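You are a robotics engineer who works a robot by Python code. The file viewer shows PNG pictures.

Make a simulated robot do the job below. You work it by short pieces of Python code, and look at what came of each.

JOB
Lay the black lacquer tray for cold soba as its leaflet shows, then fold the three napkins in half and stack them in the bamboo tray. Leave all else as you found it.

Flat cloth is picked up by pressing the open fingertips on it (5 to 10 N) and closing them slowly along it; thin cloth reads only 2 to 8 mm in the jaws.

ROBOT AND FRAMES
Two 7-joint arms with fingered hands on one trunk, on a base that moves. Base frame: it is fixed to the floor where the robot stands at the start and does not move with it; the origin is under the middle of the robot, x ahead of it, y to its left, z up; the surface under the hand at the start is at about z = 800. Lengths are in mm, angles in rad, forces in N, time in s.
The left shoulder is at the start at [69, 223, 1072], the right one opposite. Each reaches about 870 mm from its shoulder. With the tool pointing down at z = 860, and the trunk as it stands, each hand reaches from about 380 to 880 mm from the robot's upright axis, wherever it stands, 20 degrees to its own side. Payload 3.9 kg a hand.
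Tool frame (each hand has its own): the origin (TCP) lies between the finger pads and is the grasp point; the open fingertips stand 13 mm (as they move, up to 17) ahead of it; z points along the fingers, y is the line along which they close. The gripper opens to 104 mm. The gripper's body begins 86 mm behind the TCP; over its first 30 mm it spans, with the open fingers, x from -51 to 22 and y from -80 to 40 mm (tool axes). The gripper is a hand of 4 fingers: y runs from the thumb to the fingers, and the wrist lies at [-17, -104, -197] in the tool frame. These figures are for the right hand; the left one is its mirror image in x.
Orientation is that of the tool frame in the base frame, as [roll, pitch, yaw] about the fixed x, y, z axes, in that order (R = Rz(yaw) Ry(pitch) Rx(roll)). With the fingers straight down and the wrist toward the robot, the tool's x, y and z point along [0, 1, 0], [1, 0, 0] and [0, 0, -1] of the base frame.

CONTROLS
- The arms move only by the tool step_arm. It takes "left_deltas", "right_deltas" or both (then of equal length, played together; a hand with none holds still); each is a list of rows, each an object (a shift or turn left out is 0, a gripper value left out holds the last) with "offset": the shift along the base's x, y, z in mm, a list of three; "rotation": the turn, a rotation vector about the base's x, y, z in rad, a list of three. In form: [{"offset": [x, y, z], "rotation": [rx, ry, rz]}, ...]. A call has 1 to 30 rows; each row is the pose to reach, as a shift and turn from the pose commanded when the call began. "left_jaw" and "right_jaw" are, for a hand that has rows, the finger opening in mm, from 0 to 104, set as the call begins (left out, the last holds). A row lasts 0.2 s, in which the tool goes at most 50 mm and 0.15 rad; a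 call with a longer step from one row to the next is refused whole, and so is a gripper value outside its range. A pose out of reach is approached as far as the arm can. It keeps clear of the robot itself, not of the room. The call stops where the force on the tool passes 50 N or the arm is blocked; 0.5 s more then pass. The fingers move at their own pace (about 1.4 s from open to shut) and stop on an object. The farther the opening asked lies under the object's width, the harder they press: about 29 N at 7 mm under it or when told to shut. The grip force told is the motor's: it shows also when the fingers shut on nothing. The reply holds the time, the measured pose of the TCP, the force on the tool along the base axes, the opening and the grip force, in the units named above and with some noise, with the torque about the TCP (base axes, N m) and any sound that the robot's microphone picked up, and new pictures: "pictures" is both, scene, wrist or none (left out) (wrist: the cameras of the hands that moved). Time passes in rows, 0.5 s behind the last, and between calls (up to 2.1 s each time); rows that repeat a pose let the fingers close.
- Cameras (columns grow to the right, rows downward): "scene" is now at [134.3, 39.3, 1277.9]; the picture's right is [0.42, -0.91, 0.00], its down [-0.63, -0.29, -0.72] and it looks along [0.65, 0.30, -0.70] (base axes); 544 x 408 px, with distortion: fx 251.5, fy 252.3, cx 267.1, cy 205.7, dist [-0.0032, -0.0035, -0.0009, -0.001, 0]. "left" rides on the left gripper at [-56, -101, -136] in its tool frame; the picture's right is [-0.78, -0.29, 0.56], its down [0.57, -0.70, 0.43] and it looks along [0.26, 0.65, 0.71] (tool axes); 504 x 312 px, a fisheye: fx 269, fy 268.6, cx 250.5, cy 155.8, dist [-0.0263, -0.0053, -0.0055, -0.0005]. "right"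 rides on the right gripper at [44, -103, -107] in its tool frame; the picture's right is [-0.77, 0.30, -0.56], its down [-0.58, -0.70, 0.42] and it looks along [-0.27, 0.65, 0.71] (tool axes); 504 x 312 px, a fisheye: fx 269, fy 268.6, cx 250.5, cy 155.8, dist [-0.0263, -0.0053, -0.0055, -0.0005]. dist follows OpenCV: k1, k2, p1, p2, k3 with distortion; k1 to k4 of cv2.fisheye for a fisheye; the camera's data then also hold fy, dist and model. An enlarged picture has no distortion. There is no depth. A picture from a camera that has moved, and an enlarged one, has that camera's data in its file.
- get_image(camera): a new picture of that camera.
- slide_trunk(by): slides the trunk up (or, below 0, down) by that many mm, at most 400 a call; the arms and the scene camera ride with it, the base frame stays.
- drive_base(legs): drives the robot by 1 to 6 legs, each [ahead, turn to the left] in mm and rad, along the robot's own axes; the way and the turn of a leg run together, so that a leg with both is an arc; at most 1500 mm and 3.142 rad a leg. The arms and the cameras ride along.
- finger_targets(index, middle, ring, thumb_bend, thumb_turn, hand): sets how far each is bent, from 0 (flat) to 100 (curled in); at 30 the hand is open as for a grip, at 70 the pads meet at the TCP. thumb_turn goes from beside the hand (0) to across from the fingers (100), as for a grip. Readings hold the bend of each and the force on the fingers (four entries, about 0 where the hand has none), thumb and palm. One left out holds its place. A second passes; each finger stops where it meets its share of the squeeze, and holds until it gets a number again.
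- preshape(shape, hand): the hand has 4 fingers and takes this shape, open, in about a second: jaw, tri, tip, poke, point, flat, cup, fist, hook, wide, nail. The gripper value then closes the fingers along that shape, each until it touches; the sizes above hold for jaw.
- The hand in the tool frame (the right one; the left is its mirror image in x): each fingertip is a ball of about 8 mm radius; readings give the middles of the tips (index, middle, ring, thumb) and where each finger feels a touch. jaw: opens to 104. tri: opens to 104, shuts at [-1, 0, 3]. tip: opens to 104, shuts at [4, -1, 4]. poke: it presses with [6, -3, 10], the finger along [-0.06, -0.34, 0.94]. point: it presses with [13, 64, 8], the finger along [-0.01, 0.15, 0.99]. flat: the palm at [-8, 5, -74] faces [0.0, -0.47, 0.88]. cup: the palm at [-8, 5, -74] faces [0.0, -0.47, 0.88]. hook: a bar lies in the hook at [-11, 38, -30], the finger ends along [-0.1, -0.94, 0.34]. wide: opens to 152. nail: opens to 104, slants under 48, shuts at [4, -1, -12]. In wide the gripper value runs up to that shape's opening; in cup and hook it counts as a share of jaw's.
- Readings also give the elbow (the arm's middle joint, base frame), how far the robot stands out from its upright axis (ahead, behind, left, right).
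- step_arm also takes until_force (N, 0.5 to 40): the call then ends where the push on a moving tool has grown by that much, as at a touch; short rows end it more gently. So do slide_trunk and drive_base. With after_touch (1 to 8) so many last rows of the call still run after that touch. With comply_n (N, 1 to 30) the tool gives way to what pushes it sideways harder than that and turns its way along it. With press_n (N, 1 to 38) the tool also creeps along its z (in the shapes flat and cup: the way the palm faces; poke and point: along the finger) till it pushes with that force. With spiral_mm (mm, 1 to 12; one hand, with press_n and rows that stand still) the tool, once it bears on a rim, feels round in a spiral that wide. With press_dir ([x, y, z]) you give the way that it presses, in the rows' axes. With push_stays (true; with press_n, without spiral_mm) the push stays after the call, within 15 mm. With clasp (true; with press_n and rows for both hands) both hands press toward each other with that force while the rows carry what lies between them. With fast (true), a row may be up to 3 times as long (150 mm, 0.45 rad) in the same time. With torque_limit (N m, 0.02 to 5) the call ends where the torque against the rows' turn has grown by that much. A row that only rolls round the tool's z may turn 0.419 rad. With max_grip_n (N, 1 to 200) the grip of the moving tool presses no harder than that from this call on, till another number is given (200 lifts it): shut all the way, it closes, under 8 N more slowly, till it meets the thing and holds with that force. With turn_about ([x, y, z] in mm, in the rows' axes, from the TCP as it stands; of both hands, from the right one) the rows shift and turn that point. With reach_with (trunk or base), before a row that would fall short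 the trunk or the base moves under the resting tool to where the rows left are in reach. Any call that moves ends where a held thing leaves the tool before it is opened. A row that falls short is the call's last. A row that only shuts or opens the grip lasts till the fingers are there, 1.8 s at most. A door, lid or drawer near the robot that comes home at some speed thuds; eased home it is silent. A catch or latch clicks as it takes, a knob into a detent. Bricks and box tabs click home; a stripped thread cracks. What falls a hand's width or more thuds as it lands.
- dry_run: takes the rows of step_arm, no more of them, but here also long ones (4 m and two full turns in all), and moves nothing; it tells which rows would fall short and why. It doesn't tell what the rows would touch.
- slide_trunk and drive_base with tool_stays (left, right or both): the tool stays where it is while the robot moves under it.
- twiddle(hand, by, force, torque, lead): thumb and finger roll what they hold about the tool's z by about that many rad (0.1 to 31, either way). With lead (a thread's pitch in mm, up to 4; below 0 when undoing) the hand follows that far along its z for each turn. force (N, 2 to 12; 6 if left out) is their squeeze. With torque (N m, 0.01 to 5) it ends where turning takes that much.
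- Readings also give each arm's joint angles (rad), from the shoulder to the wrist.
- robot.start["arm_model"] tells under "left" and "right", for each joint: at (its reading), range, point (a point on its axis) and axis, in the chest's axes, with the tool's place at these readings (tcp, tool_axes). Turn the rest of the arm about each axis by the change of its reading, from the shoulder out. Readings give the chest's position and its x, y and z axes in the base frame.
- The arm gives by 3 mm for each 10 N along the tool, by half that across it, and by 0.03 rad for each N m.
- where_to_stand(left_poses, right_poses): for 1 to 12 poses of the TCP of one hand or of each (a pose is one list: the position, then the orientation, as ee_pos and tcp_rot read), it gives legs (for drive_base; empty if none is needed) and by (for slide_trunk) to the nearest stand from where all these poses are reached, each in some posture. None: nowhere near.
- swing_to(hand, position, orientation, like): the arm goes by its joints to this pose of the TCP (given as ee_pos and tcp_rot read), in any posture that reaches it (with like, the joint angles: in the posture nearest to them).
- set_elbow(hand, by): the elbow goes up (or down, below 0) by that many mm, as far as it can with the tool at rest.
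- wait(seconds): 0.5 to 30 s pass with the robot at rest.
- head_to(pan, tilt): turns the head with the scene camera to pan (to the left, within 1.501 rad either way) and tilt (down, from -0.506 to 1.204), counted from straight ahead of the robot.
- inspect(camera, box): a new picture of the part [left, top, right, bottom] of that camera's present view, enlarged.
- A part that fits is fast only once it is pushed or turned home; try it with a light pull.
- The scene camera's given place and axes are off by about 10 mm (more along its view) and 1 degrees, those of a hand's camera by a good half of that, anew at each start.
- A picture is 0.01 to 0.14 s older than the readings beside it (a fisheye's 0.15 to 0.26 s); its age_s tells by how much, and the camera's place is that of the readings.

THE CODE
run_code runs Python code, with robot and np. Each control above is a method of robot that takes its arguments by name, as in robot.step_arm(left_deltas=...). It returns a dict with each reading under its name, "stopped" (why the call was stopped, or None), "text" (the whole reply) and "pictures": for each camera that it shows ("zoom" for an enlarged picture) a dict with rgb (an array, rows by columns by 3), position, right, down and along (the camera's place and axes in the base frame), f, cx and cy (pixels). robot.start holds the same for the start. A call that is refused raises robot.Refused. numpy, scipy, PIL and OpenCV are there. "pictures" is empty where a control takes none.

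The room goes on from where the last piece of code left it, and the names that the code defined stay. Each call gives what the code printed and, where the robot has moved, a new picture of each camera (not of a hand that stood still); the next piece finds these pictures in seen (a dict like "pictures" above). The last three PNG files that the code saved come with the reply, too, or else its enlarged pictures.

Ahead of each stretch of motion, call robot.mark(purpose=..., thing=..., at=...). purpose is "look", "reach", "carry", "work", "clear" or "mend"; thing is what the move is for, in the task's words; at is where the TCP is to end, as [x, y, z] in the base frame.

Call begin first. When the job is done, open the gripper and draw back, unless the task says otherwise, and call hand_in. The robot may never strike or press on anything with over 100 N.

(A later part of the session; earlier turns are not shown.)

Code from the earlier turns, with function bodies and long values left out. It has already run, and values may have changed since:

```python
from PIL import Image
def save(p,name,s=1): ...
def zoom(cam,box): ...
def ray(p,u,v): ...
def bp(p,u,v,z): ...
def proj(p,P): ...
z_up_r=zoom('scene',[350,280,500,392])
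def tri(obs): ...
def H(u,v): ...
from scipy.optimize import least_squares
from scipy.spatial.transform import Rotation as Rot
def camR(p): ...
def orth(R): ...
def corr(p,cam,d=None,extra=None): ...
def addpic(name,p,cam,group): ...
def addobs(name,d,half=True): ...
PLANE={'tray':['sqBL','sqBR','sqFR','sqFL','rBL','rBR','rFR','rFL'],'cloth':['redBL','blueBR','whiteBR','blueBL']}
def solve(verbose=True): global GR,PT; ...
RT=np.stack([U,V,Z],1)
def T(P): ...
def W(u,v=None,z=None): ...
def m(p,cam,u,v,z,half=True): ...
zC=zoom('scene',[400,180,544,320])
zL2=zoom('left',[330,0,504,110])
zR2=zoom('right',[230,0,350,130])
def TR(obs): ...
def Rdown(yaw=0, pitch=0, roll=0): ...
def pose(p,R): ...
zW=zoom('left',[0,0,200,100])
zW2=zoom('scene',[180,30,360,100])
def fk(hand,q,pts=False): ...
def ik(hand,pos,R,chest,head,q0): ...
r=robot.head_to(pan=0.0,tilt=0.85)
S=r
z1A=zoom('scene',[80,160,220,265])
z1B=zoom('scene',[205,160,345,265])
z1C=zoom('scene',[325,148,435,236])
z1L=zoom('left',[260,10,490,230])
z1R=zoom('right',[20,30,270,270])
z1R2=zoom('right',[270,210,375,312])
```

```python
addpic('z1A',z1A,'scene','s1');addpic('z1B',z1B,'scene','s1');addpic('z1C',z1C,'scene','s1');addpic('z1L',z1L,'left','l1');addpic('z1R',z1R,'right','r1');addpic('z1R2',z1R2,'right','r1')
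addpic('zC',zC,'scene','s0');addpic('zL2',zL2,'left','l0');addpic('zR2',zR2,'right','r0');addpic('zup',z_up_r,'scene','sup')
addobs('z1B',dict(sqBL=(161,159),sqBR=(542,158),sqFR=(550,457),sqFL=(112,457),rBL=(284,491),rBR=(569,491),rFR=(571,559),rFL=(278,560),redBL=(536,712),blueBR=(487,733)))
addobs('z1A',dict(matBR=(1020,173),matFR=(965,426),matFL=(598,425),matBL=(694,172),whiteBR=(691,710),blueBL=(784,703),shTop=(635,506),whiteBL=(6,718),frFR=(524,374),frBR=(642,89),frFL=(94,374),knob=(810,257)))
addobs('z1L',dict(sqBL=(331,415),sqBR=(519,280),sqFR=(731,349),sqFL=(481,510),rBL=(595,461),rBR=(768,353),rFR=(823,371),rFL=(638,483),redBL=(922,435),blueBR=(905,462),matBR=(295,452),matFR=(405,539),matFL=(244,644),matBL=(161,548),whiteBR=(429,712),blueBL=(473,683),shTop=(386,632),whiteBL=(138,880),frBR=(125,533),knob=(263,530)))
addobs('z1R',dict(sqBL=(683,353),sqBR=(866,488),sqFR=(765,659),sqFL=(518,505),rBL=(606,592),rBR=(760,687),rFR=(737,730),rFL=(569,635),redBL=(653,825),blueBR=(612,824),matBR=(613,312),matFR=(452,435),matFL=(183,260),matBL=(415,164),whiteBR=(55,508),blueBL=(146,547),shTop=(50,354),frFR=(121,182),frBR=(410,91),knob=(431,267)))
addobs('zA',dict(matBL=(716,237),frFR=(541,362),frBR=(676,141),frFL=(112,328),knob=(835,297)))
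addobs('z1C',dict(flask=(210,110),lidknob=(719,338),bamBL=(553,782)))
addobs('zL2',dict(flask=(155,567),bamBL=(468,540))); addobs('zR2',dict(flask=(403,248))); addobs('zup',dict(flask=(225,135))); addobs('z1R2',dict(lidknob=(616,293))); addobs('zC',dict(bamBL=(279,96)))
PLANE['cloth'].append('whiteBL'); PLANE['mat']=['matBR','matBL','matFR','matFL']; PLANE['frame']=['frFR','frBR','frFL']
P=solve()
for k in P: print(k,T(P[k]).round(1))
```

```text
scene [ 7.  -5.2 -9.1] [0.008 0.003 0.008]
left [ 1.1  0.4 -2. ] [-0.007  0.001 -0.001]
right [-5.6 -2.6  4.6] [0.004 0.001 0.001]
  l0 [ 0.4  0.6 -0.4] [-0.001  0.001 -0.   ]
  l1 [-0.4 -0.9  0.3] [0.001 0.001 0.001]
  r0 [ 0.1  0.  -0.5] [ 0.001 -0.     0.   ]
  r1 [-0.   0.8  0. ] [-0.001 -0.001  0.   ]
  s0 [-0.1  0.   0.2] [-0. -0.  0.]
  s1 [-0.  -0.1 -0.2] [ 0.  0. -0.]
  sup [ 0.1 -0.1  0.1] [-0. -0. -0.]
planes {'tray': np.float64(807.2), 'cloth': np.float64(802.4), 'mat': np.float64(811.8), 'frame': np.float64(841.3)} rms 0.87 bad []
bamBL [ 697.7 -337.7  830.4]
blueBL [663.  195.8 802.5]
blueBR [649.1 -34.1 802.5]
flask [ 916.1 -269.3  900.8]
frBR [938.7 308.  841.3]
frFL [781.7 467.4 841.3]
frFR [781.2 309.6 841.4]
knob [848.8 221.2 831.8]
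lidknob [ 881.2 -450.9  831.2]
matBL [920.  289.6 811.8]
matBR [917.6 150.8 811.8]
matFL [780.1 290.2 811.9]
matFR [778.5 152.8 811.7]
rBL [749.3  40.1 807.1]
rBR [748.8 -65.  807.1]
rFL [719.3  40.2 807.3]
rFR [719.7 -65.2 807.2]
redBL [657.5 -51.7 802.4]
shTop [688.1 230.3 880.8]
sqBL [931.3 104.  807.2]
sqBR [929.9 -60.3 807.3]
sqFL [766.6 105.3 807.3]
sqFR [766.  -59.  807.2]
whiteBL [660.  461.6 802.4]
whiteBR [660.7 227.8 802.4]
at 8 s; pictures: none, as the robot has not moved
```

```python
def bpv(p,cam,uv,z):
    q=corr(p,cam); uv=np.atleast_2d(np.array(uv,float))
    if q.get('model') is None:
        d=np.stack([(uv[:,0]-q['cx'])/q['f'],(uv[:,1]-q['cy'])/q.get('fy',q['f']),np.ones(len(uv))],1)@camR(q).T
    else: d=np.array([ray(q,*a)[1] for a in uv])
    o=q['position']; return (o+d*((z-o[2])/d[:,2])[:,None])@RT
def fitc(X):
    A=np.c_[2*X[:,:2],np.ones(len(X))]; s=np.linalg.lstsq(A,(X[:,:2]**2).sum(1),rcond=None)[0]
    return s[:2],np.sqrt(s[2]+s[0]**2+s[1]**2)
im=z1B['rgb'].astype(int); gold=(im[...,0]>120)&(im[...,0]-im[...,2]>45)&(im[...,1]>90)
vv,uu=np.nonzero(gold); X=bpv(z1B,'scene',np.c_[uu,vv],807.2)
MARK={}
for n,c,r_ in (('flask',(895,-100),29),('pot',(892,-176),34),('cup',(798,-109),31),('shaker',(798,-189),18)):
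    d=np.linalg.norm(X[:,:2]-c,axis=1); sel=abs(d-r_)<6
    cc,rr=fitc(X[sel]); MARK[n]=cc; print(n,cc.round(1),rr.round(1))
def rim(views,z0,fixz=False):
    def f(x):
        z=z0 if fixz else x[3]
        return np.concatenate([np.linalg.norm(bpv(p,c,[H(*a) for a in uv],z)[:,:2]-x[:2],axis=1)-x[2] for p,c,uv in views]+[[1e-3*(x[3]-z0)]])
    p,c,uv=views[0]; cc,rr=fitc(bpv(p,c,[H(*a) for a in uv],z0))
    s=least_squares(f,[*cc,rr,z0]); return s.x.round(1),np.abs(s.fun).max().round(1)
cupS=[(357,510),(372,478),(410,453),(460,447),(530,462),(590,502),(626,565),(608,610),(570,633),(520,640),(450,622),(385,575)]
cupR=[(345,328),(295,350),(265,410),(258,480),(280,565),(320,640),(395,678),(455,645),(483,545),(463,440),(410,360)]
print('cup',rim([(z1C,'scene',cupS),(z1R2,'right',cupR)],862))
potS=[(728,490),(750,457),(805,444),(870,458),(930,497),(958,550),(935,591),(880,602),(810,584),(750,540)]
potR=[(655,546),(612,575),(598,640),(615,730),(660,808),(705,834),(750,800),(762,730),(745,640),(700,570)]
print('pot',rim([(z1C,'scene',potS),(z1R2,'right',potR)],880))
lidS=[(607,352),(625,322),(675,309),(750,327),(790,365),(801,395),(780,430),(735,440),(670,425),(622,388)]
lidR=[(548,198),(515,215),(506,265),(520,335),(555,390),(595,406),(630,385),(640,335),(622,265),(585,215)]
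print('lid',rim([(z1C,'scene',lidS),(z1R2,'right',lidR)],812))
dishS=[(306,305),(325,266),(365,246),(410,241),(480,255),(540,295),(569,350),(550,394),(510,414),(460,417),(390,398),(330,355)]
dishL=[(196,606),(215,578),(245,555),(280,541),(296,548),(285,572),(255,597),(215,614)]
print('dish',rim([(z1C,'scene',dishS),(zL2,'left',dishL)],818))
print('mouth',rim([(z1C,'scene',[(154,103),(170,81),(205,75),(245,88),(266,117),(252,139),(220,145),(175,130)])],900.8,True))
print('cup bottom',rim([(z1C,'scene',[(337,660),(350,697),(390,728),(445,742),(490,733)]),(z1R2,'right',[(125,440),(117,500),(130,570),(170,622)])],802,True))
print('pot bottom',rim([(z1C,'scene',[(644,665),(660,703),(710,738),(770,753),(820,743)]),(z1R2,'right',[(378,700),(395,760),(440,808)])],802,True))
print('flask bottom',rim([(z1C,'scene',[(88,335),(110,360),(155,374),(195,364)]),(zR2,'right',[(176,455),(200,500),(245,524),(285,513)])],802,True))
print('dish bottom',rim([(z1C,'scene',[(318,372),(360,410),(440,433),(500,428)])],802,True))
print('lidknob',rim([(z1C,'scene',[(696,337),(705,324),(722,322),(740,331),(744,344),(728,356),(705,351)])],831.2,True))
print('knob',rim([(z1A,'scene',[(791,258),(797,248),(812,244),(828,253),(822,266),(805,270)])],831.8,True))
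print('shaker',rim([(z1A,'scene',[(596,535),(610,503),(650,488),(685,498),(696,523),(680,555),(640,571),(605,560)])],872,True),rim([(z1A,'scene',[(658,655),(675,674),(700,680),(735,665),(751,635)])],802,True))
print('table back',m(z1C,'scene',748,237,802),m(z1A,'scene',700,109,802),'cart',TR([(z1C,'scene',890,86),(z1R2,'right',872,148)]))
zled=zoom('scene',[110,70,330,130]); save(zled,'l0.png',2)
zcart=zoom('scene',[400,130,544,370]); save(zcart,'l1.png',2)
```

```text
flask [895.4 -99.2] 28.4
pot [ 892.9 -175. ] 33.4
cup [ 799.1 -108.4] 31.3
shaker [ 798.6 -187.5] 18.4
cup (array([ 759.6, -326.5,   37.7,  866.6]), np.float64(1.2))
pot (array([ 755.3, -423. ,   30.7,  878.8]), np.float64(0.8))
lid (array([ 881.9, -452.4,   32. ,  814.1]), np.float64(1.7))
dish (array([ 897.2, -362.1,   44.8,  823. ]), np.float64(2.7))
mouth (array([ 918.1, -270.4,   18. ,  900.8]), np.float64(0.7))
cup bottom (array([ 760.9, -327.3,   27.2,  802. ]), np.float64(0.8))
pot bottom (array([ 757. , -425.1,   29. ,  802. ]), np.float64(1.4))
flask bottom (array([ 921. , -272.4,   24.6,  802. ]), np.float64(1.8))
dish bottom (array([ 906.6, -366.1,   41.5,  802. ]), np.float64(0.4))
lidknob (array([ 881.2, -451.2,    8.4,  831.2]), np.float64(0.9))
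knob (array([849.1, 220.5,   7.4, 831.8]), np.float64(0.4))
shaker (array([686.1, 228.7,  16.5, 872. ]), np.float64(1.4)) (array([688.9, 230.3,  15.9, 802. ]), np.float64(0.6))
table back [ 966.4 -503.4  802. ] [972.2 303.3 802. ] cart (array([ 961.9, -522.3,  873.6]), [1.1, 1.1])
at 8 s; pictures: l0.png, l1.png
```

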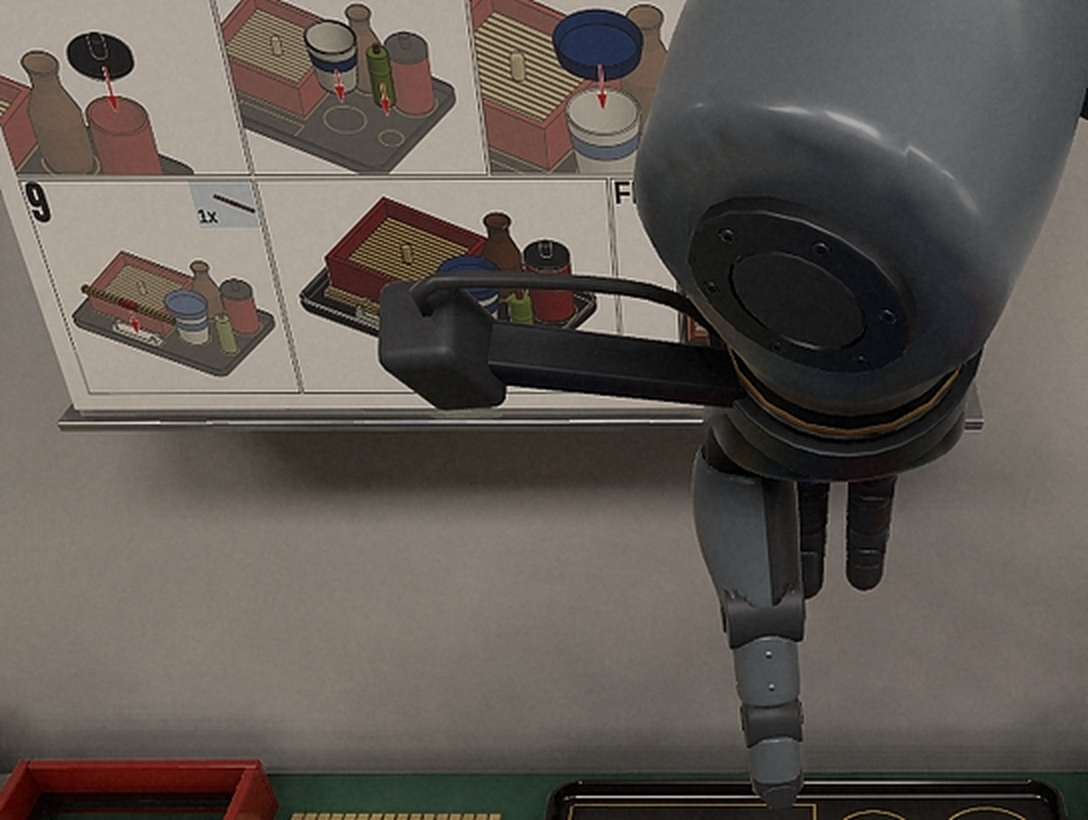

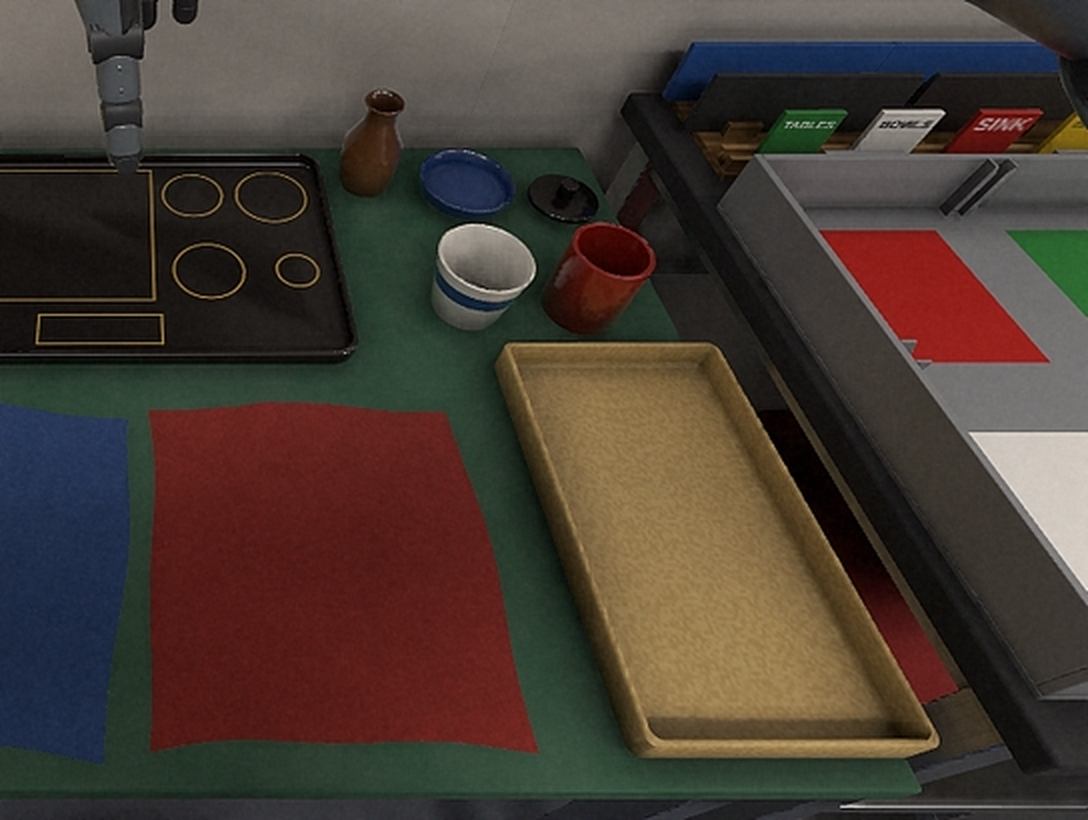

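```python
from scipy.spatial.transform import Slerp
print('ledge',TR([(zled,'scene',60,425),(zW,'left',797,884),(zW2,'scene',51,378)]),TR([(zled,'scene',985,425),(zW2,'scene',1039,413)]))
def cur(h):
    return T(S[h+'_ee_pos']),Rot.from_euler('xyz',S[h+'_tcp_rot']).as_matrix()
def plan(p0,R0,wps,vmax=45,wmax=0.13,blend=35,vend=6,vstart=12,acc=12):
    Ps=[np.array(p0,float)]; Rs=[R0]
    for w in wps:
        Ps.append(np.array(w[0],float)); Rs.append(w[1] if len(w)>1 and w[1] is not None else Rs[-1])
    k=vmax/wmax
    seg=[max(np.linalg.norm(Ps[i+1]-Ps[i]),k*Rot.from_matrix(Rs[i+1]@Rs[i].T).magnitude(),1e-3) for i in range(len(wps))]
    cs=np.r_[0,np.cumsum(seg)]; sl=Slerp(cs,Rot.from_matrix(np.array(Rs)))
    lin=lambda s: np.array([np.interp(s,cs,[p[j] for p in Ps]) for j in range(3)])
    def pos(s):
        for i in range(1,len(Ps)-1):
            b=min(blend,seg[i-1]/2,seg[i]/2)
            if abs(s-cs[i])<b:
                t=(s-cs[i]+b)/(2*b); return (1-t)**2*lin(cs[i]-b)+2*t*(1-t)*Ps[i]+t*t*lin(cs[i]+b)
        return lin(s)
    Lt=cs[-1]; ss=np.linspace(0,Lt,400)
    v=np.minimum(vmax,np.minimum(np.sqrt(vstart**2+2*acc*ss),np.sqrt(vend**2+2*acc*0.7*(Lt-ss))))
    t=np.r_[0,np.cumsum(np.diff(ss)/((v[1:]+v[:-1])/2))]; n=max(1,int(np.ceil(t[-1])))
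    sr=np.interp(np.arange(1,n+1)*t[-1]/n,t,ss)
    return [(pos(s),sl(min(s,Lt)).as_matrix()) for s in sr]
def torows(h,tr):
    p0,R0=cur(h)
    return [dict(offset=[round(float(a),2) for a in W(p-p0)],rotation=[round(float(a),5) for a in Rot.from_matrix(R@R0.T).as_rotvec()]) for p,R in tr]
def ang(R):
    M=Rdown().T@R  # relative to table-down pose
    y=RT.T@R[:,1]; z=RT.T@R[:,2]
    return 'yaw %.3f z-axis(%.3f,%.3f)'%(np.arctan2(y[1],y[0]),z[0],z[1])
def show(hs=('left','right')):
    if S.get('stopped'): print('STOPPED:',S['stopped'])
    for h in hs:
        p,R=cur(h)
        print(h,p.round(1),ang(R),'F',T(S[h+'_wrist_force']).round(1),'M',T(S[h+'_torque']).round(2),'gap',S[h+'_finger_gap'],'grip',S[h+'_grasp_force'],'ff',S[h+'_finger forces'],'elbow',T(S[h+'_elbow']).round())
    ex=[l for l in S['text'].split('\n') if not any(l.startswith(k) for k in ('left_','right_','time','trunk','robot x','stands','chest','head pan','at '))]
    if ex: print(ex)
def mkargs(left,right,hold,kw):
    pk={k:kw.pop(k) for k in ('vmax','wmax','blend','vend','vstart','acc') if k in kw}
    trs={h:plan(*cur(h),w,**pk) for h,w in (('left',left),('right',right)) if w is not None}
    n=max(len(t) for t in trs.values())+hold
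    return {h+'_deltas':torows(h,t+[t[-1]]*(n-len(t))) for h,t in trs.items()},n
def go(left=None,right=None,hold=0,dry=False,quiet=False,**kw):
    global S
    a,n=mkargs(left,right,hold,kw)
    if dry:
        r=robot.dry_run(**a); print(n,'rows;',r['text']); return r
    assert n<=30,n
    S=robot.step_arm(**a,**kw)
    if not quiet: show([k[:-7] for k in a])
    return S
def still(h,n=1,**kw):
    global S
    S=robot.step_arm(**{h+'_deltas':[dict(offset=[0,0,0])]*n},**kw); show([h]); return S
def mark(purpose,thing,at): robot.mark(purpose=purpose,thing=thing,at=[round(float(a),1) for a in W(at)])
def tips(h):
    p,R=cur(h); return np.array([p+RT.T@R@np.array(t) for t in S[h+'_fingertips']]).round(1)
show()
r=go(left=[((785,386,930),Rdown()),((785,386,875),Rdown())],right=[((640,-270,1010),Rdown(0.15))],dry=True)
print({k:v for k,v in r.items() if k not in('text','pictures')})
```

```text
ledge (array([ 879.7,  306.4, 1101.1]), [1.1, 1.9, 1.0]) (array([ 874.1, -132.9, 1100.5]), [0.3, 0.3])
left [ 596.9  399.5 1139.2] yaw -0.003 z-axis(0.002,0.002) F [0.5 0.2 0.2] M [-0.02  0.07 -0.03] gap 103.7 grip 0.0 ff [0.0, 0.0, 0.0, 0.0, 0.0, 0.1] elbow [ 251.  474. 1084.]
right [ 676.4  -38.3 1109.3] yaw -0.007 z-axis(-0.004,-0.005) F [-0.1 -0.1  0.3] M [0.   0.01 0.  ] gap 103.7 grip 0.0 ff [0.0, 0.0, 0.0, 0.0, 0.0, 0.0] elbow [ 510. -384. 1240.]
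11 rows; every row is in reach
left fingertips at the last pose, as now bent (base frame): [[697.0, 605.0, 872.0], [692.0, 627.0, 871.0], [685.0, 650.0, 875.0], [580.0, 581.0, 874.0]]
right fingertips at the last pose, as now bent (base frame): [[739.0, -34.0, 1007.0], [750.0, -55.0, 1006.0], [760.0, -76.0, 1010.0], [637.0, -97.0, 1009.0]]
{'stopped': None, 'every row is in reach': '', 'left fingertips at the last pose, as now bent (base frame)': [[697.0, 605.0, 872.0], [692.0, 627.0, 871.0], [685.0, 650.0, 875.0], [580.0, 581.0, 874.0]], 'right fingertips at the last pose, as now bent (base frame)': [[739.0, -34.0, 1007.0], [750.0, -55.0, 1006.0], [760.0, -76.0, 1010.0], [637.0, -97.0, 1009.0]]}
at 8 s; pictures: scene
```

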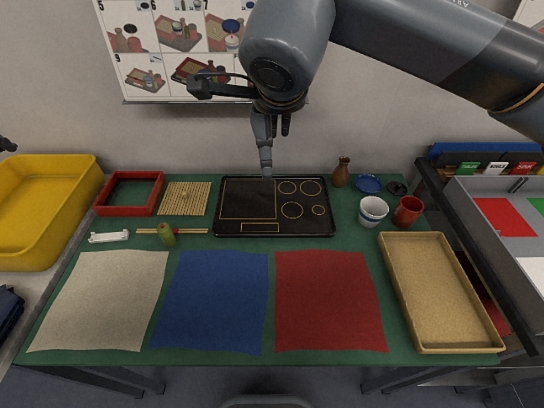

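```python
mark('reach','red frame',(785,388,872))
go(left=[((775,390,960),Rdown()),((785,388,872),Rdown())],right=[((640,-270,1010),Rdown(0.15))],left_jaw=42)
print(tips('left'),S['left_fingertips'])
z2=zoom('scene',[60,120,220,240]); save(z2,'l0.png',2)
z2L=zoom('left',[150,30,400,280]); save(z2L,'l1.png',2)
```

```text
left [785.1 388.1 871.7] yaw 0.000 z-axis(0.004,-0.002) F [-0.1 -0.1  0.4] M [0. 0. 0.] gap 41.9 grip 0.1 ff [0.0, 0.1, 0.1, 0.1, 0.0, 0.0] elbow [ 331.  437. 1033.]
right [ 640.5 -270.3 1010.2] yaw 0.150 z-axis(0.004,0.001) F [0.1 0.2 0. ] M [-0.02  0.02 -0.01] gap 103.7 grip 0.0 ff [0.1, 0.1, 0.1, 0.1, 0.0, 0.0] elbow [ 283. -521. 1269.]
["left joints allow a turn about the tool's z of: [1.571, -2.618]", "right joints allow a turn about the tool's z of: [5.76, -0.175]"]
[[814.5 378.9 867.5]
 [814.3 399.2 868.1]
 [813.8 421.  871.2]
 [757.1 388.9 869.3]] [[-9.2, 29.4, 4.3], [11.1, 29.2, 3.7], [32.9, 28.8, 0.5], [0.8, -28.0, 2.3]]
at 11 s; pictures: scene, right, left, l0.png, l1.png
```

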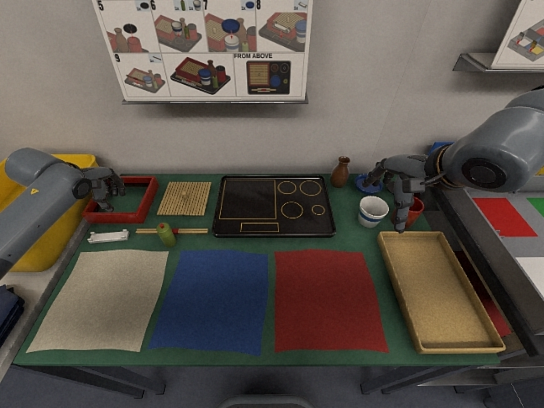

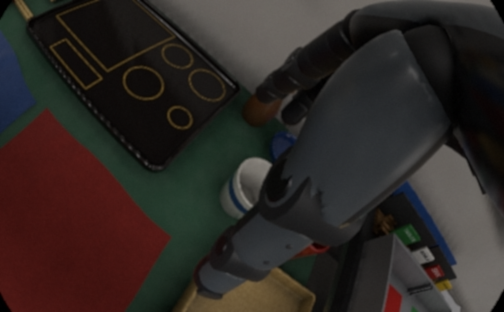

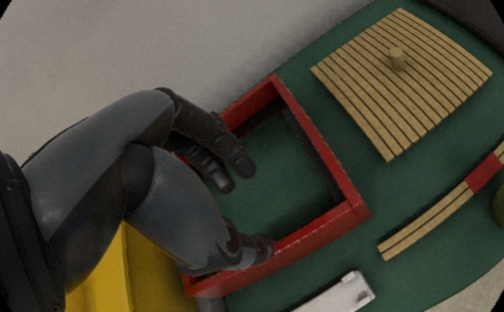

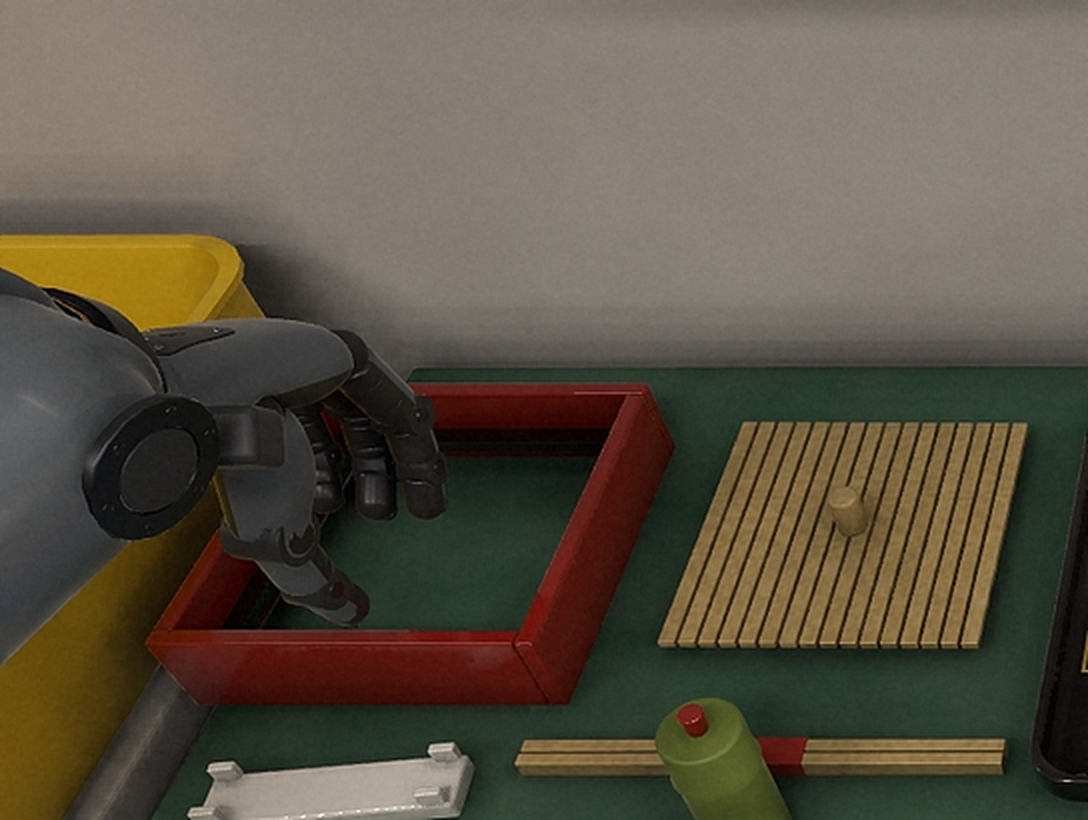

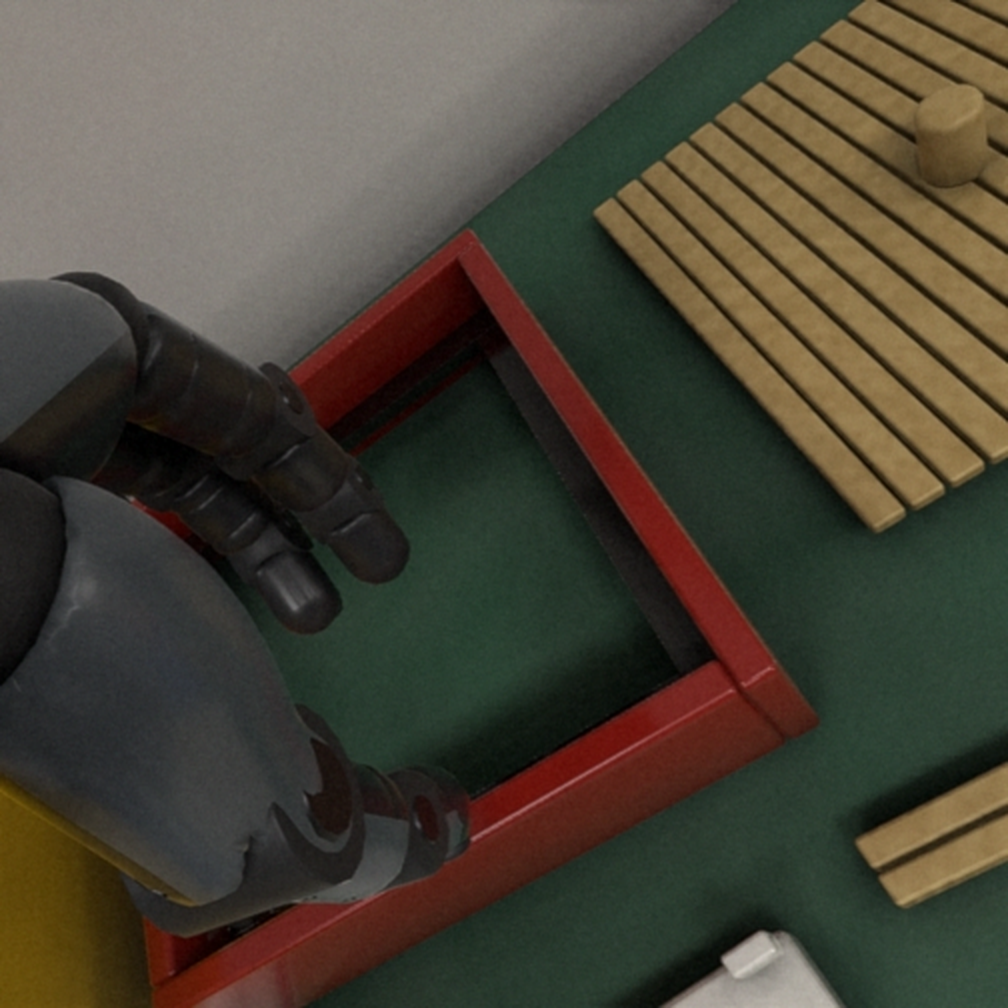

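```python
from PIL import ImageDraw
def draw(p,cam,name,pts=(),balls=(),lines=(),s=2,gain=1.0):
    q=corr(p,cam); a=np.asarray(p['rgb']).astype(float)
    if gain!=1: a=255*(a/255)**(1/gain)
    im=Image.fromarray(a.clip(0,255).astype('uint8')); im=im.resize((im.width*s,im.height*s),Image.LANCZOS); d=ImageDraw.Draw(im)
    pj=lambda X: proj(q,np.atleast_2d(X)@RT.T)*s+(s-1)/2
    for X in pts:
        u,v=pj(X)[0]; d.line([u-6,v,u+6,v],fill=(0,255,255)); d.line([u,v-6,u,v+6],fill=(0,255,255))
    for X in balls:
        X=np.array(X); w=W(X)-q['position']; w/=np.linalg.norm(w); e1=np.cross(w,q['down']); e1/=np.linalg.norm(e1); e2=np.cross(w,e1)
        C=np.array([X+T(8*(np.cos(t)*e1+np.sin(t)*e2)) for t in np.linspace(0,2*np.pi,25)])
        d.line([tuple(a) for a in pj(C)],fill=(255,255,0))
    for Ln in lines: d.line([tuple(a) for a in pj(np.array(Ln))],fill=(0,255,255))
    im.save(name)
def circ(c,r,z): return [(c[0]+r*np.cos(t),c[1]+r*np.sin(t),z) for t in np.linspace(0,2*np.pi,49)]
def sq(c,a,b,z,yaw=0):
    R=Rot.from_euler('z',yaw).as_matrix()
    return [np.array([c[0],c[1],z])+R@np.array([i*a/2,j*b/2,0]) for i,j in ((-1,-1),(-1,1),(1,1),(1,-1),(-1,-1))]
pp=[T(P[k]) for k in ('frFR','frBR','frFL','matBL','matFL','knob')]
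draw(z2,'scene','l0.png',pp,tips('left')); draw(z2L,'left','l1.png',pp,tips('left'))
z2R=zoom('right',[20,0,300,200]); draw(z2R,'right','l2.png',[T(P[k]) for k in P],tips('right'),gain=1.4)
```

```text
at 11 s; pictures: l0.png, l1.png, l2.png
```

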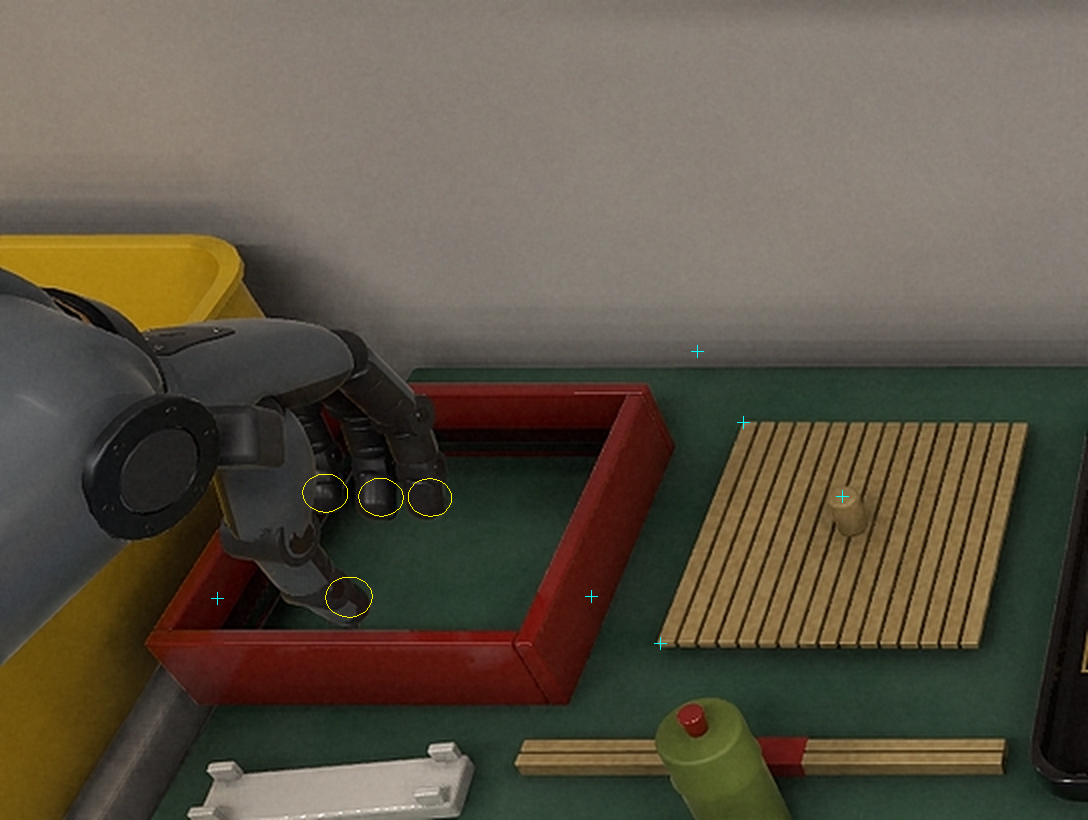

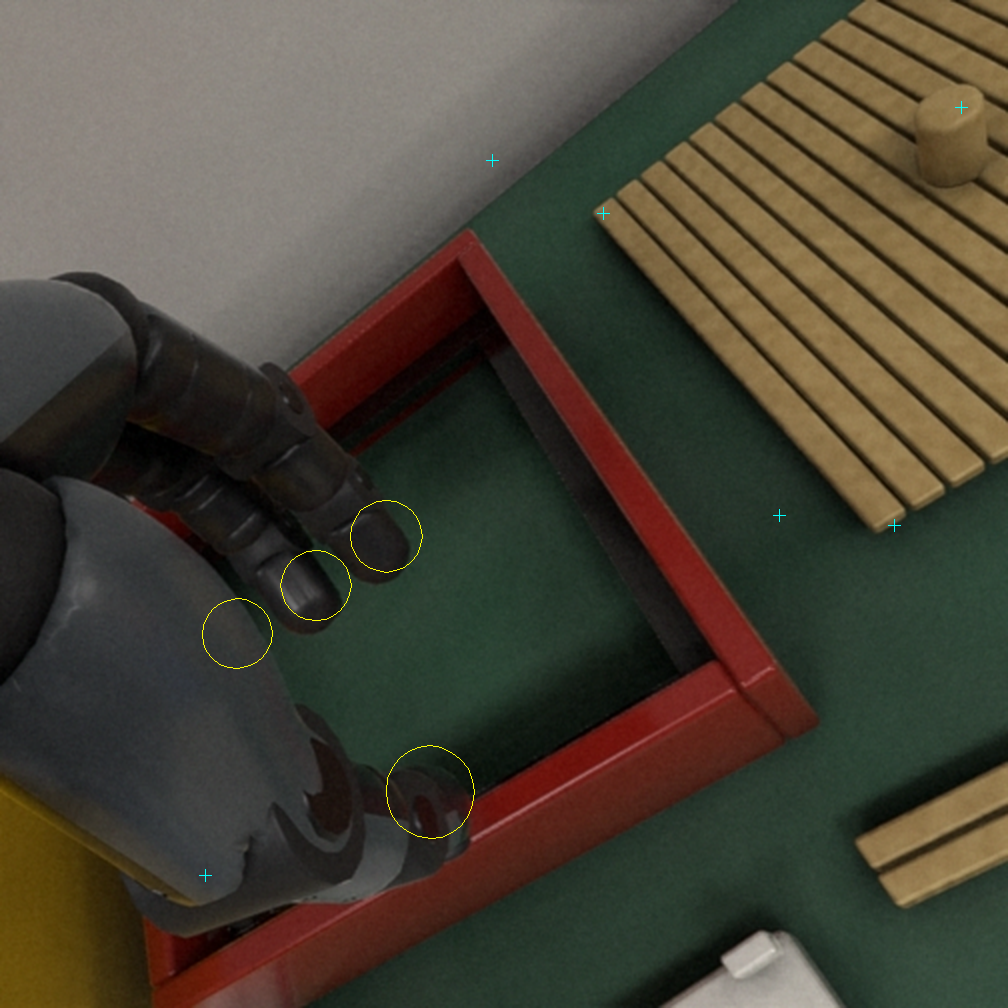

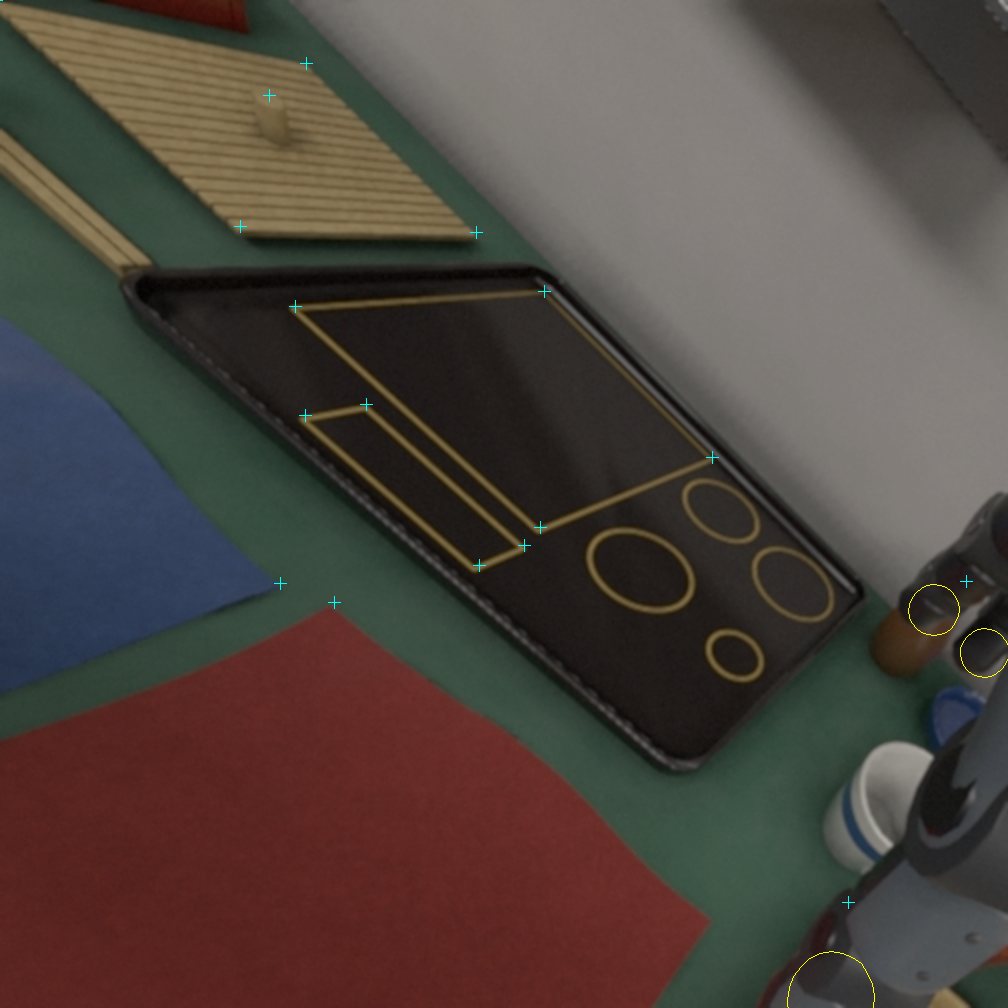

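```python
for n,uv in dict(FL=(147,644),FR=(535,644),BR=(648,384)).items(): print(n,m(z2,'scene',*uv,841.3))
print('bottom',m(z2,'scene',198,704,802),m(z2,'scene',570,704,802),m(z2,'scene',676,447,802))
print(m(z2L,'left',773,668,841.3),m(z2L,'left',470,229,841.3),m(z2L,'left',818,718,802))
print(S['text'])
robot.get_image(camera='scene')
z2b=zoom('scene',[60,120,220,240]); print(np.abs(z2b['rgb'].astype(float)-z2['rgb']).mean()); save(z2b,'l0.png',2)
```

```text
FL [756.8 484.9 841.3]
FR [755.4 325.  841.3]
BR [915.1 324.9 841.3]
bottom [756.  484.5 802. ] [754.7 324.9 802. ] [913.2 323.8 802. ]
[755.7 327.7 841.3] [918.2 325.8 841.3] [756.1 326.9 802. ]
time: 10.7
left_ee_pos: [636.5, 601.5, 871.7]
left_tcp_rot: [3.138, 0.002, 1.869]
left_wrist_force: [-0.1, -0.1, 0.4]
left_torque: [0.0, 0.0, 0.0]
left_finger_gap: 41.9
left_grasp_force: 0.1
left_shape: jaw
left_bend: [54.0, 54.0, 54.0, 54.0, 100.0]
left_finger forces: [0.0, 0.1, 0.1, 0.1, 0.0, 0.0]
left_fingertips: [[-9.2, 29.4, 4.3], [11.1, 29.2, 3.7], [32.9, 28.8, 0.5], [0.8, -28.0, 2.3]]
left_joint angles: [0.272, 1.033, -0.26, 1.719, 0.841, -1.065, 0.389]
left_elbow: [188.0, 515.1, 1033.0]
right_ee_pos: [691.6, -70.3, 1010.2]
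right_tcp_rot: [3.138, 0.0, 2.019]
right_wrist_force: [0.0, 0.2, 0.0]
right_torque: [-0.02, 0.01, -0.01]
right_finger_gap: 103.7
right_grasp_force: 0.0
right_shape: jaw
right_bend: [30.0, 30.0, 30.0, 30.0, 98.0]
right_finger forces: [0.1, 0.1, 0.1, 0.1, 0.0, 0.0]
right_fingertips: [[11.9, 59.4, 2.7], [-10.7, 60.5, 3.3], [-35.2, 60.1, 0.1], [0.3, -59.6, 0.9]]
right_joint angles: [0.911, 1.887, -0.862, 2.215, -1.66, 0.866, -2.512]
right_elbow: [423.0, -414.9, 1268.9]
left joints allow a turn about the tool's z of: [1.571, -2.618]
right joints allow a turn about the tool's z of: [5.76, -0.175]
trunk travel left (down, up): [-624.0, 316.0]
robot x, y, heading: [170.1, 25.5, 0.299]
stands out: [680.0, 240.0, 540.0, 570.0]
chest position: [169.7, 25.5, 1171.5]
chest axes: [[0.9555, 0.2949, -0.0001], [-0.2949, 0.9555, 0.0], [0.0001, 0.0, 1.0]]
head pan, tilt: [0.002, 0.85]
1.8592046269727402
at 11 s; pictures: l0.png
```

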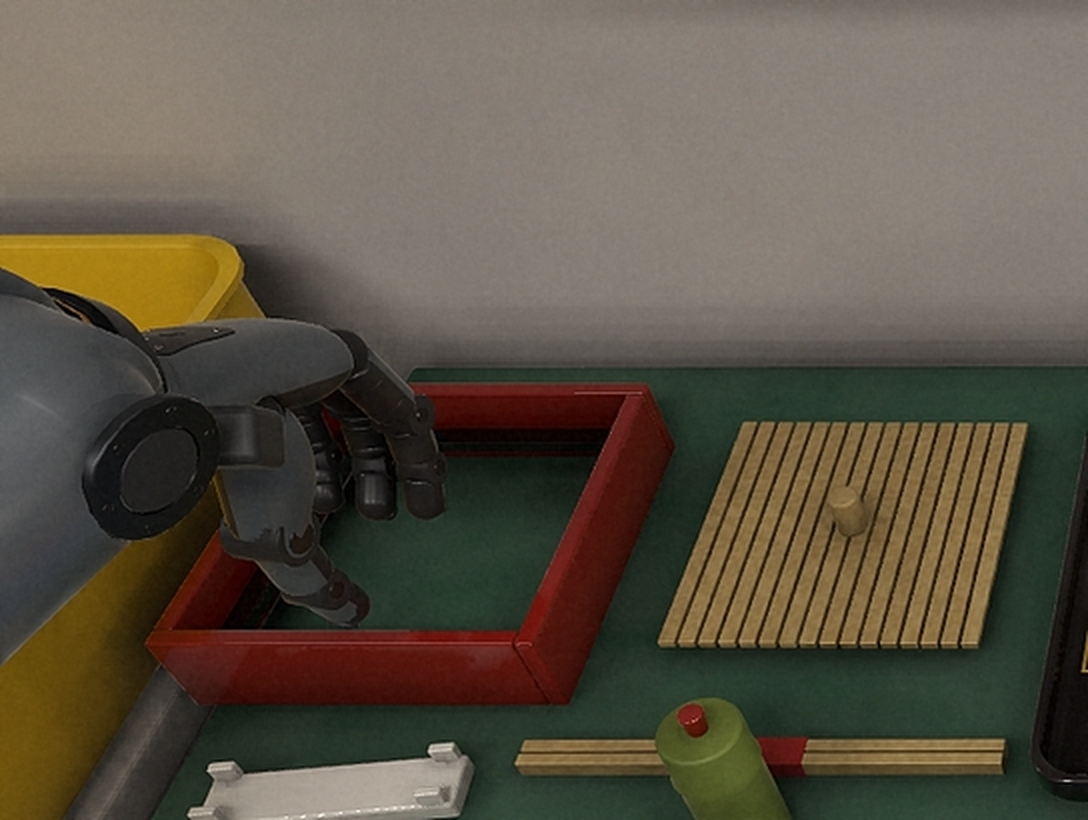

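```python
mark('reach','red frame',(760,406,834))
go(left=[((760,406,868),Rdown(-0.004)),((760,406,834),None)],blend=12,vmax=25)
still('left',1,left_jaw=0)
print(S['left_fingertips'])
z3=zoom('scene',[60,140,200,250]); save(z3,'l0.png',2)
z3L=zoom('left',[150,30,400,280]); save(z3L,'l1.png',2)
```

```text
left [759.7 405.6 833.8] yaw -0.001 z-axis(-0.005,0.000) F [0.1 0.4 0. ] M [-0.06  0.02 -0.02] gap 41.9 grip 0.0 ff [0.0, 0.0, 0.0, 0.0, 0.0, 0.0] elbow [ 305.  440. 1025.]
["left joints allow a turn about the tool's z of: [1.745, -1.92]"]
left [759.8 405.4 834.9] yaw -0.001 z-axis(0.004,-0.000) F [-0.3 -0.5  1.1] M [-0.01 -0.23 -0.03] gap 6.7 grip 29.3 ff [14.9, 8.5, 3.7, 0.0, 27.4, 0.0] elbow [ 304.  440. 1025.]
["left joints allow a turn about the tool's z of: [1.745, -1.92]"]
[[-8.1, 10.7, 4.3], [11.3, 16.0, 3.2], [30.4, 7.8, -0.1], [-0.1, -11.1, 2.2]]
at 14 s; pictures: scene, left, l0.png, l1.png
```

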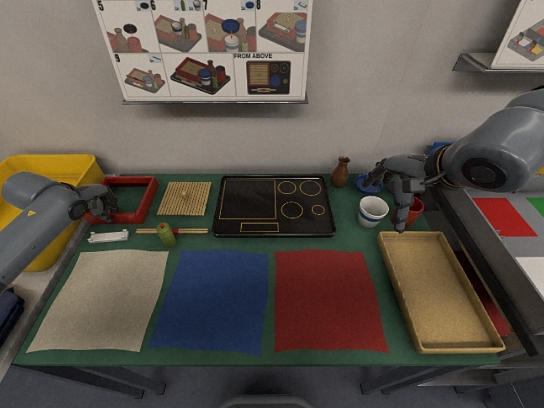

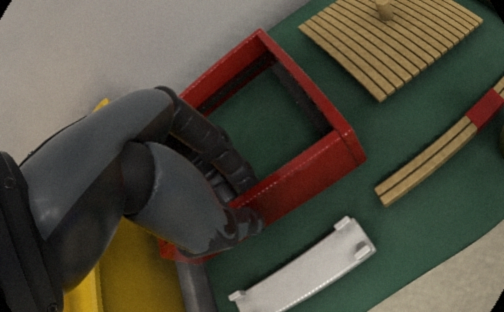

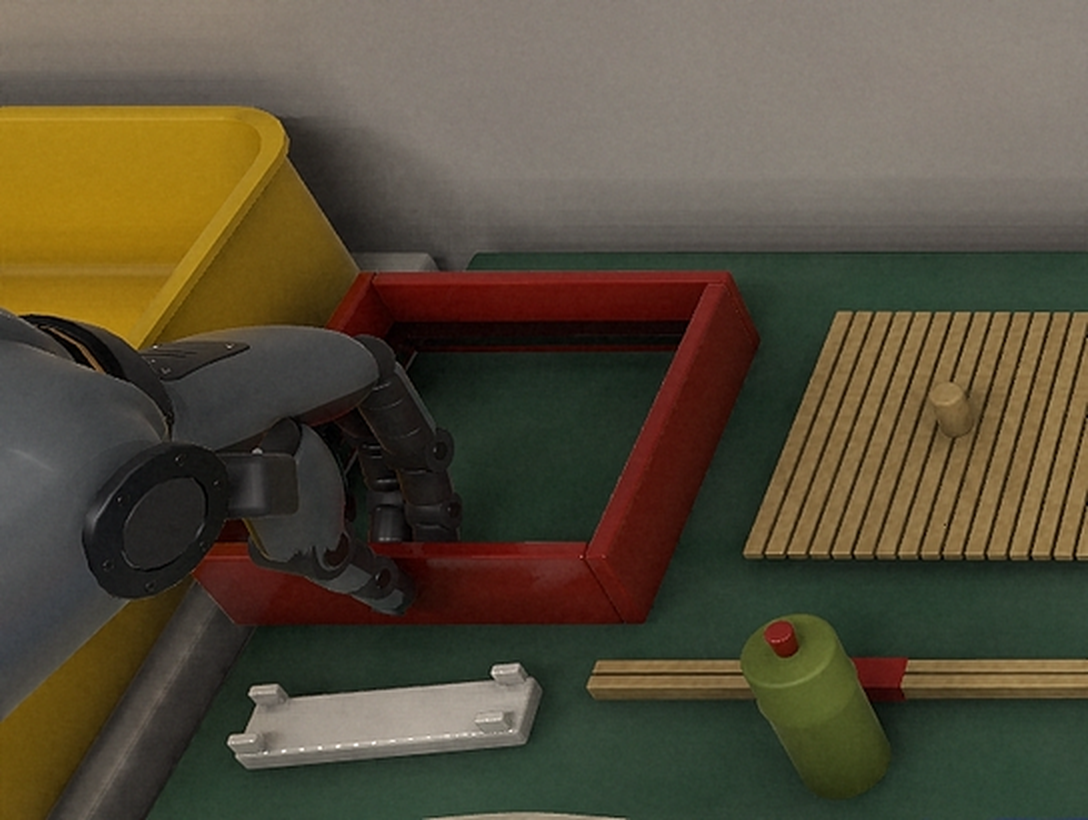

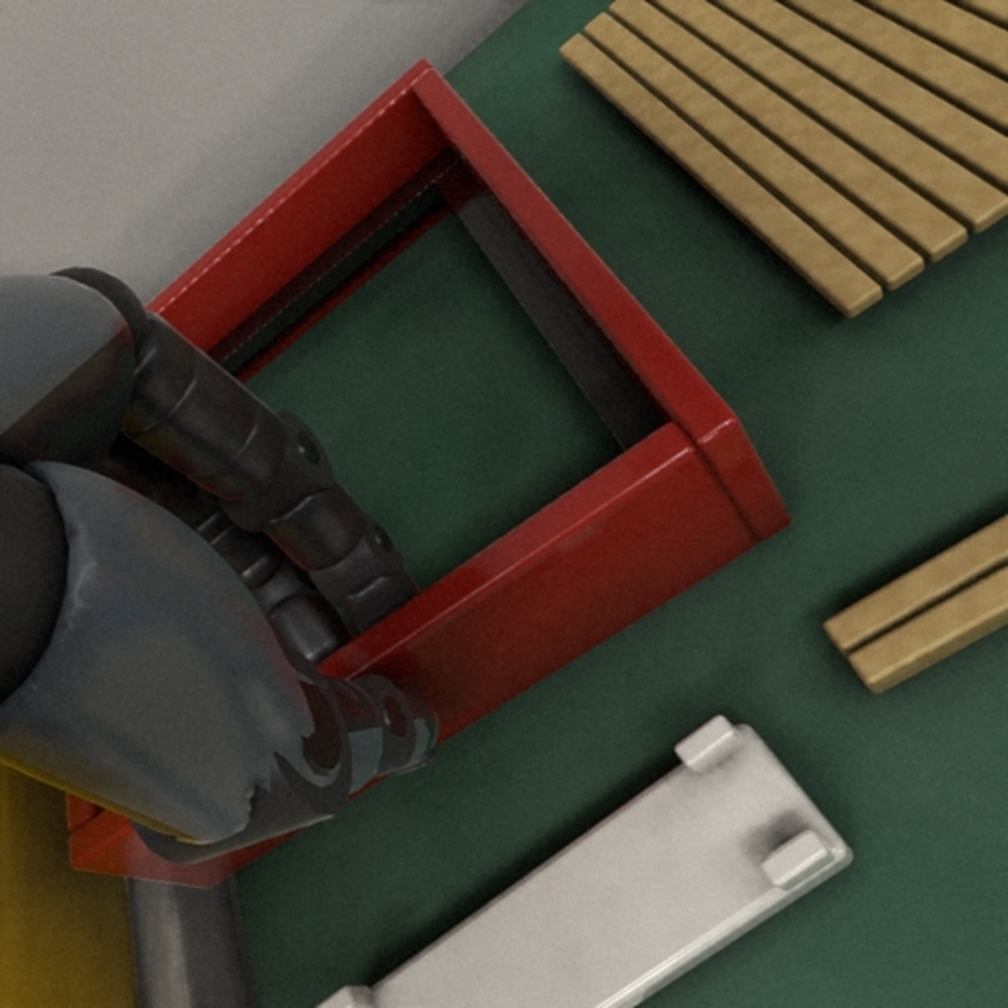

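```python
mark('carry','red frame',(760,400,900))
go(left=[((760,400,900),None)],vmax=30)
print(S['left_fingertips'])
z3=zoom('scene',[50,120,190,230]); save(z3,'l0.png',2)
z3L=zoom('left',[150,30,400,280]); save(z3L,'l1.png',2)
```

```text
left [760.  400.2 900.1] yaw -0.001 z-axis(-0.008,0.000) F [ 0.   0.  -1.4] M [-0.02  0.08 -0.01] gap 5.5 grip 28.7 ff [18.9, 5.0, 5.1, 0.0, 28.6, 0.0] elbow [ 310.  451. 1047.]
["left joints allow a turn about the tool's z of: [2.094, -1.571]"]
[[-7.2, 11.3, 3.7], [11.6, 11.5, 3.4], [29.9, 7.7, 1.4], [-1.1, -6.7, 0.9]]
at 16 s; pictures: scene, left, l0.png, l1.png
```

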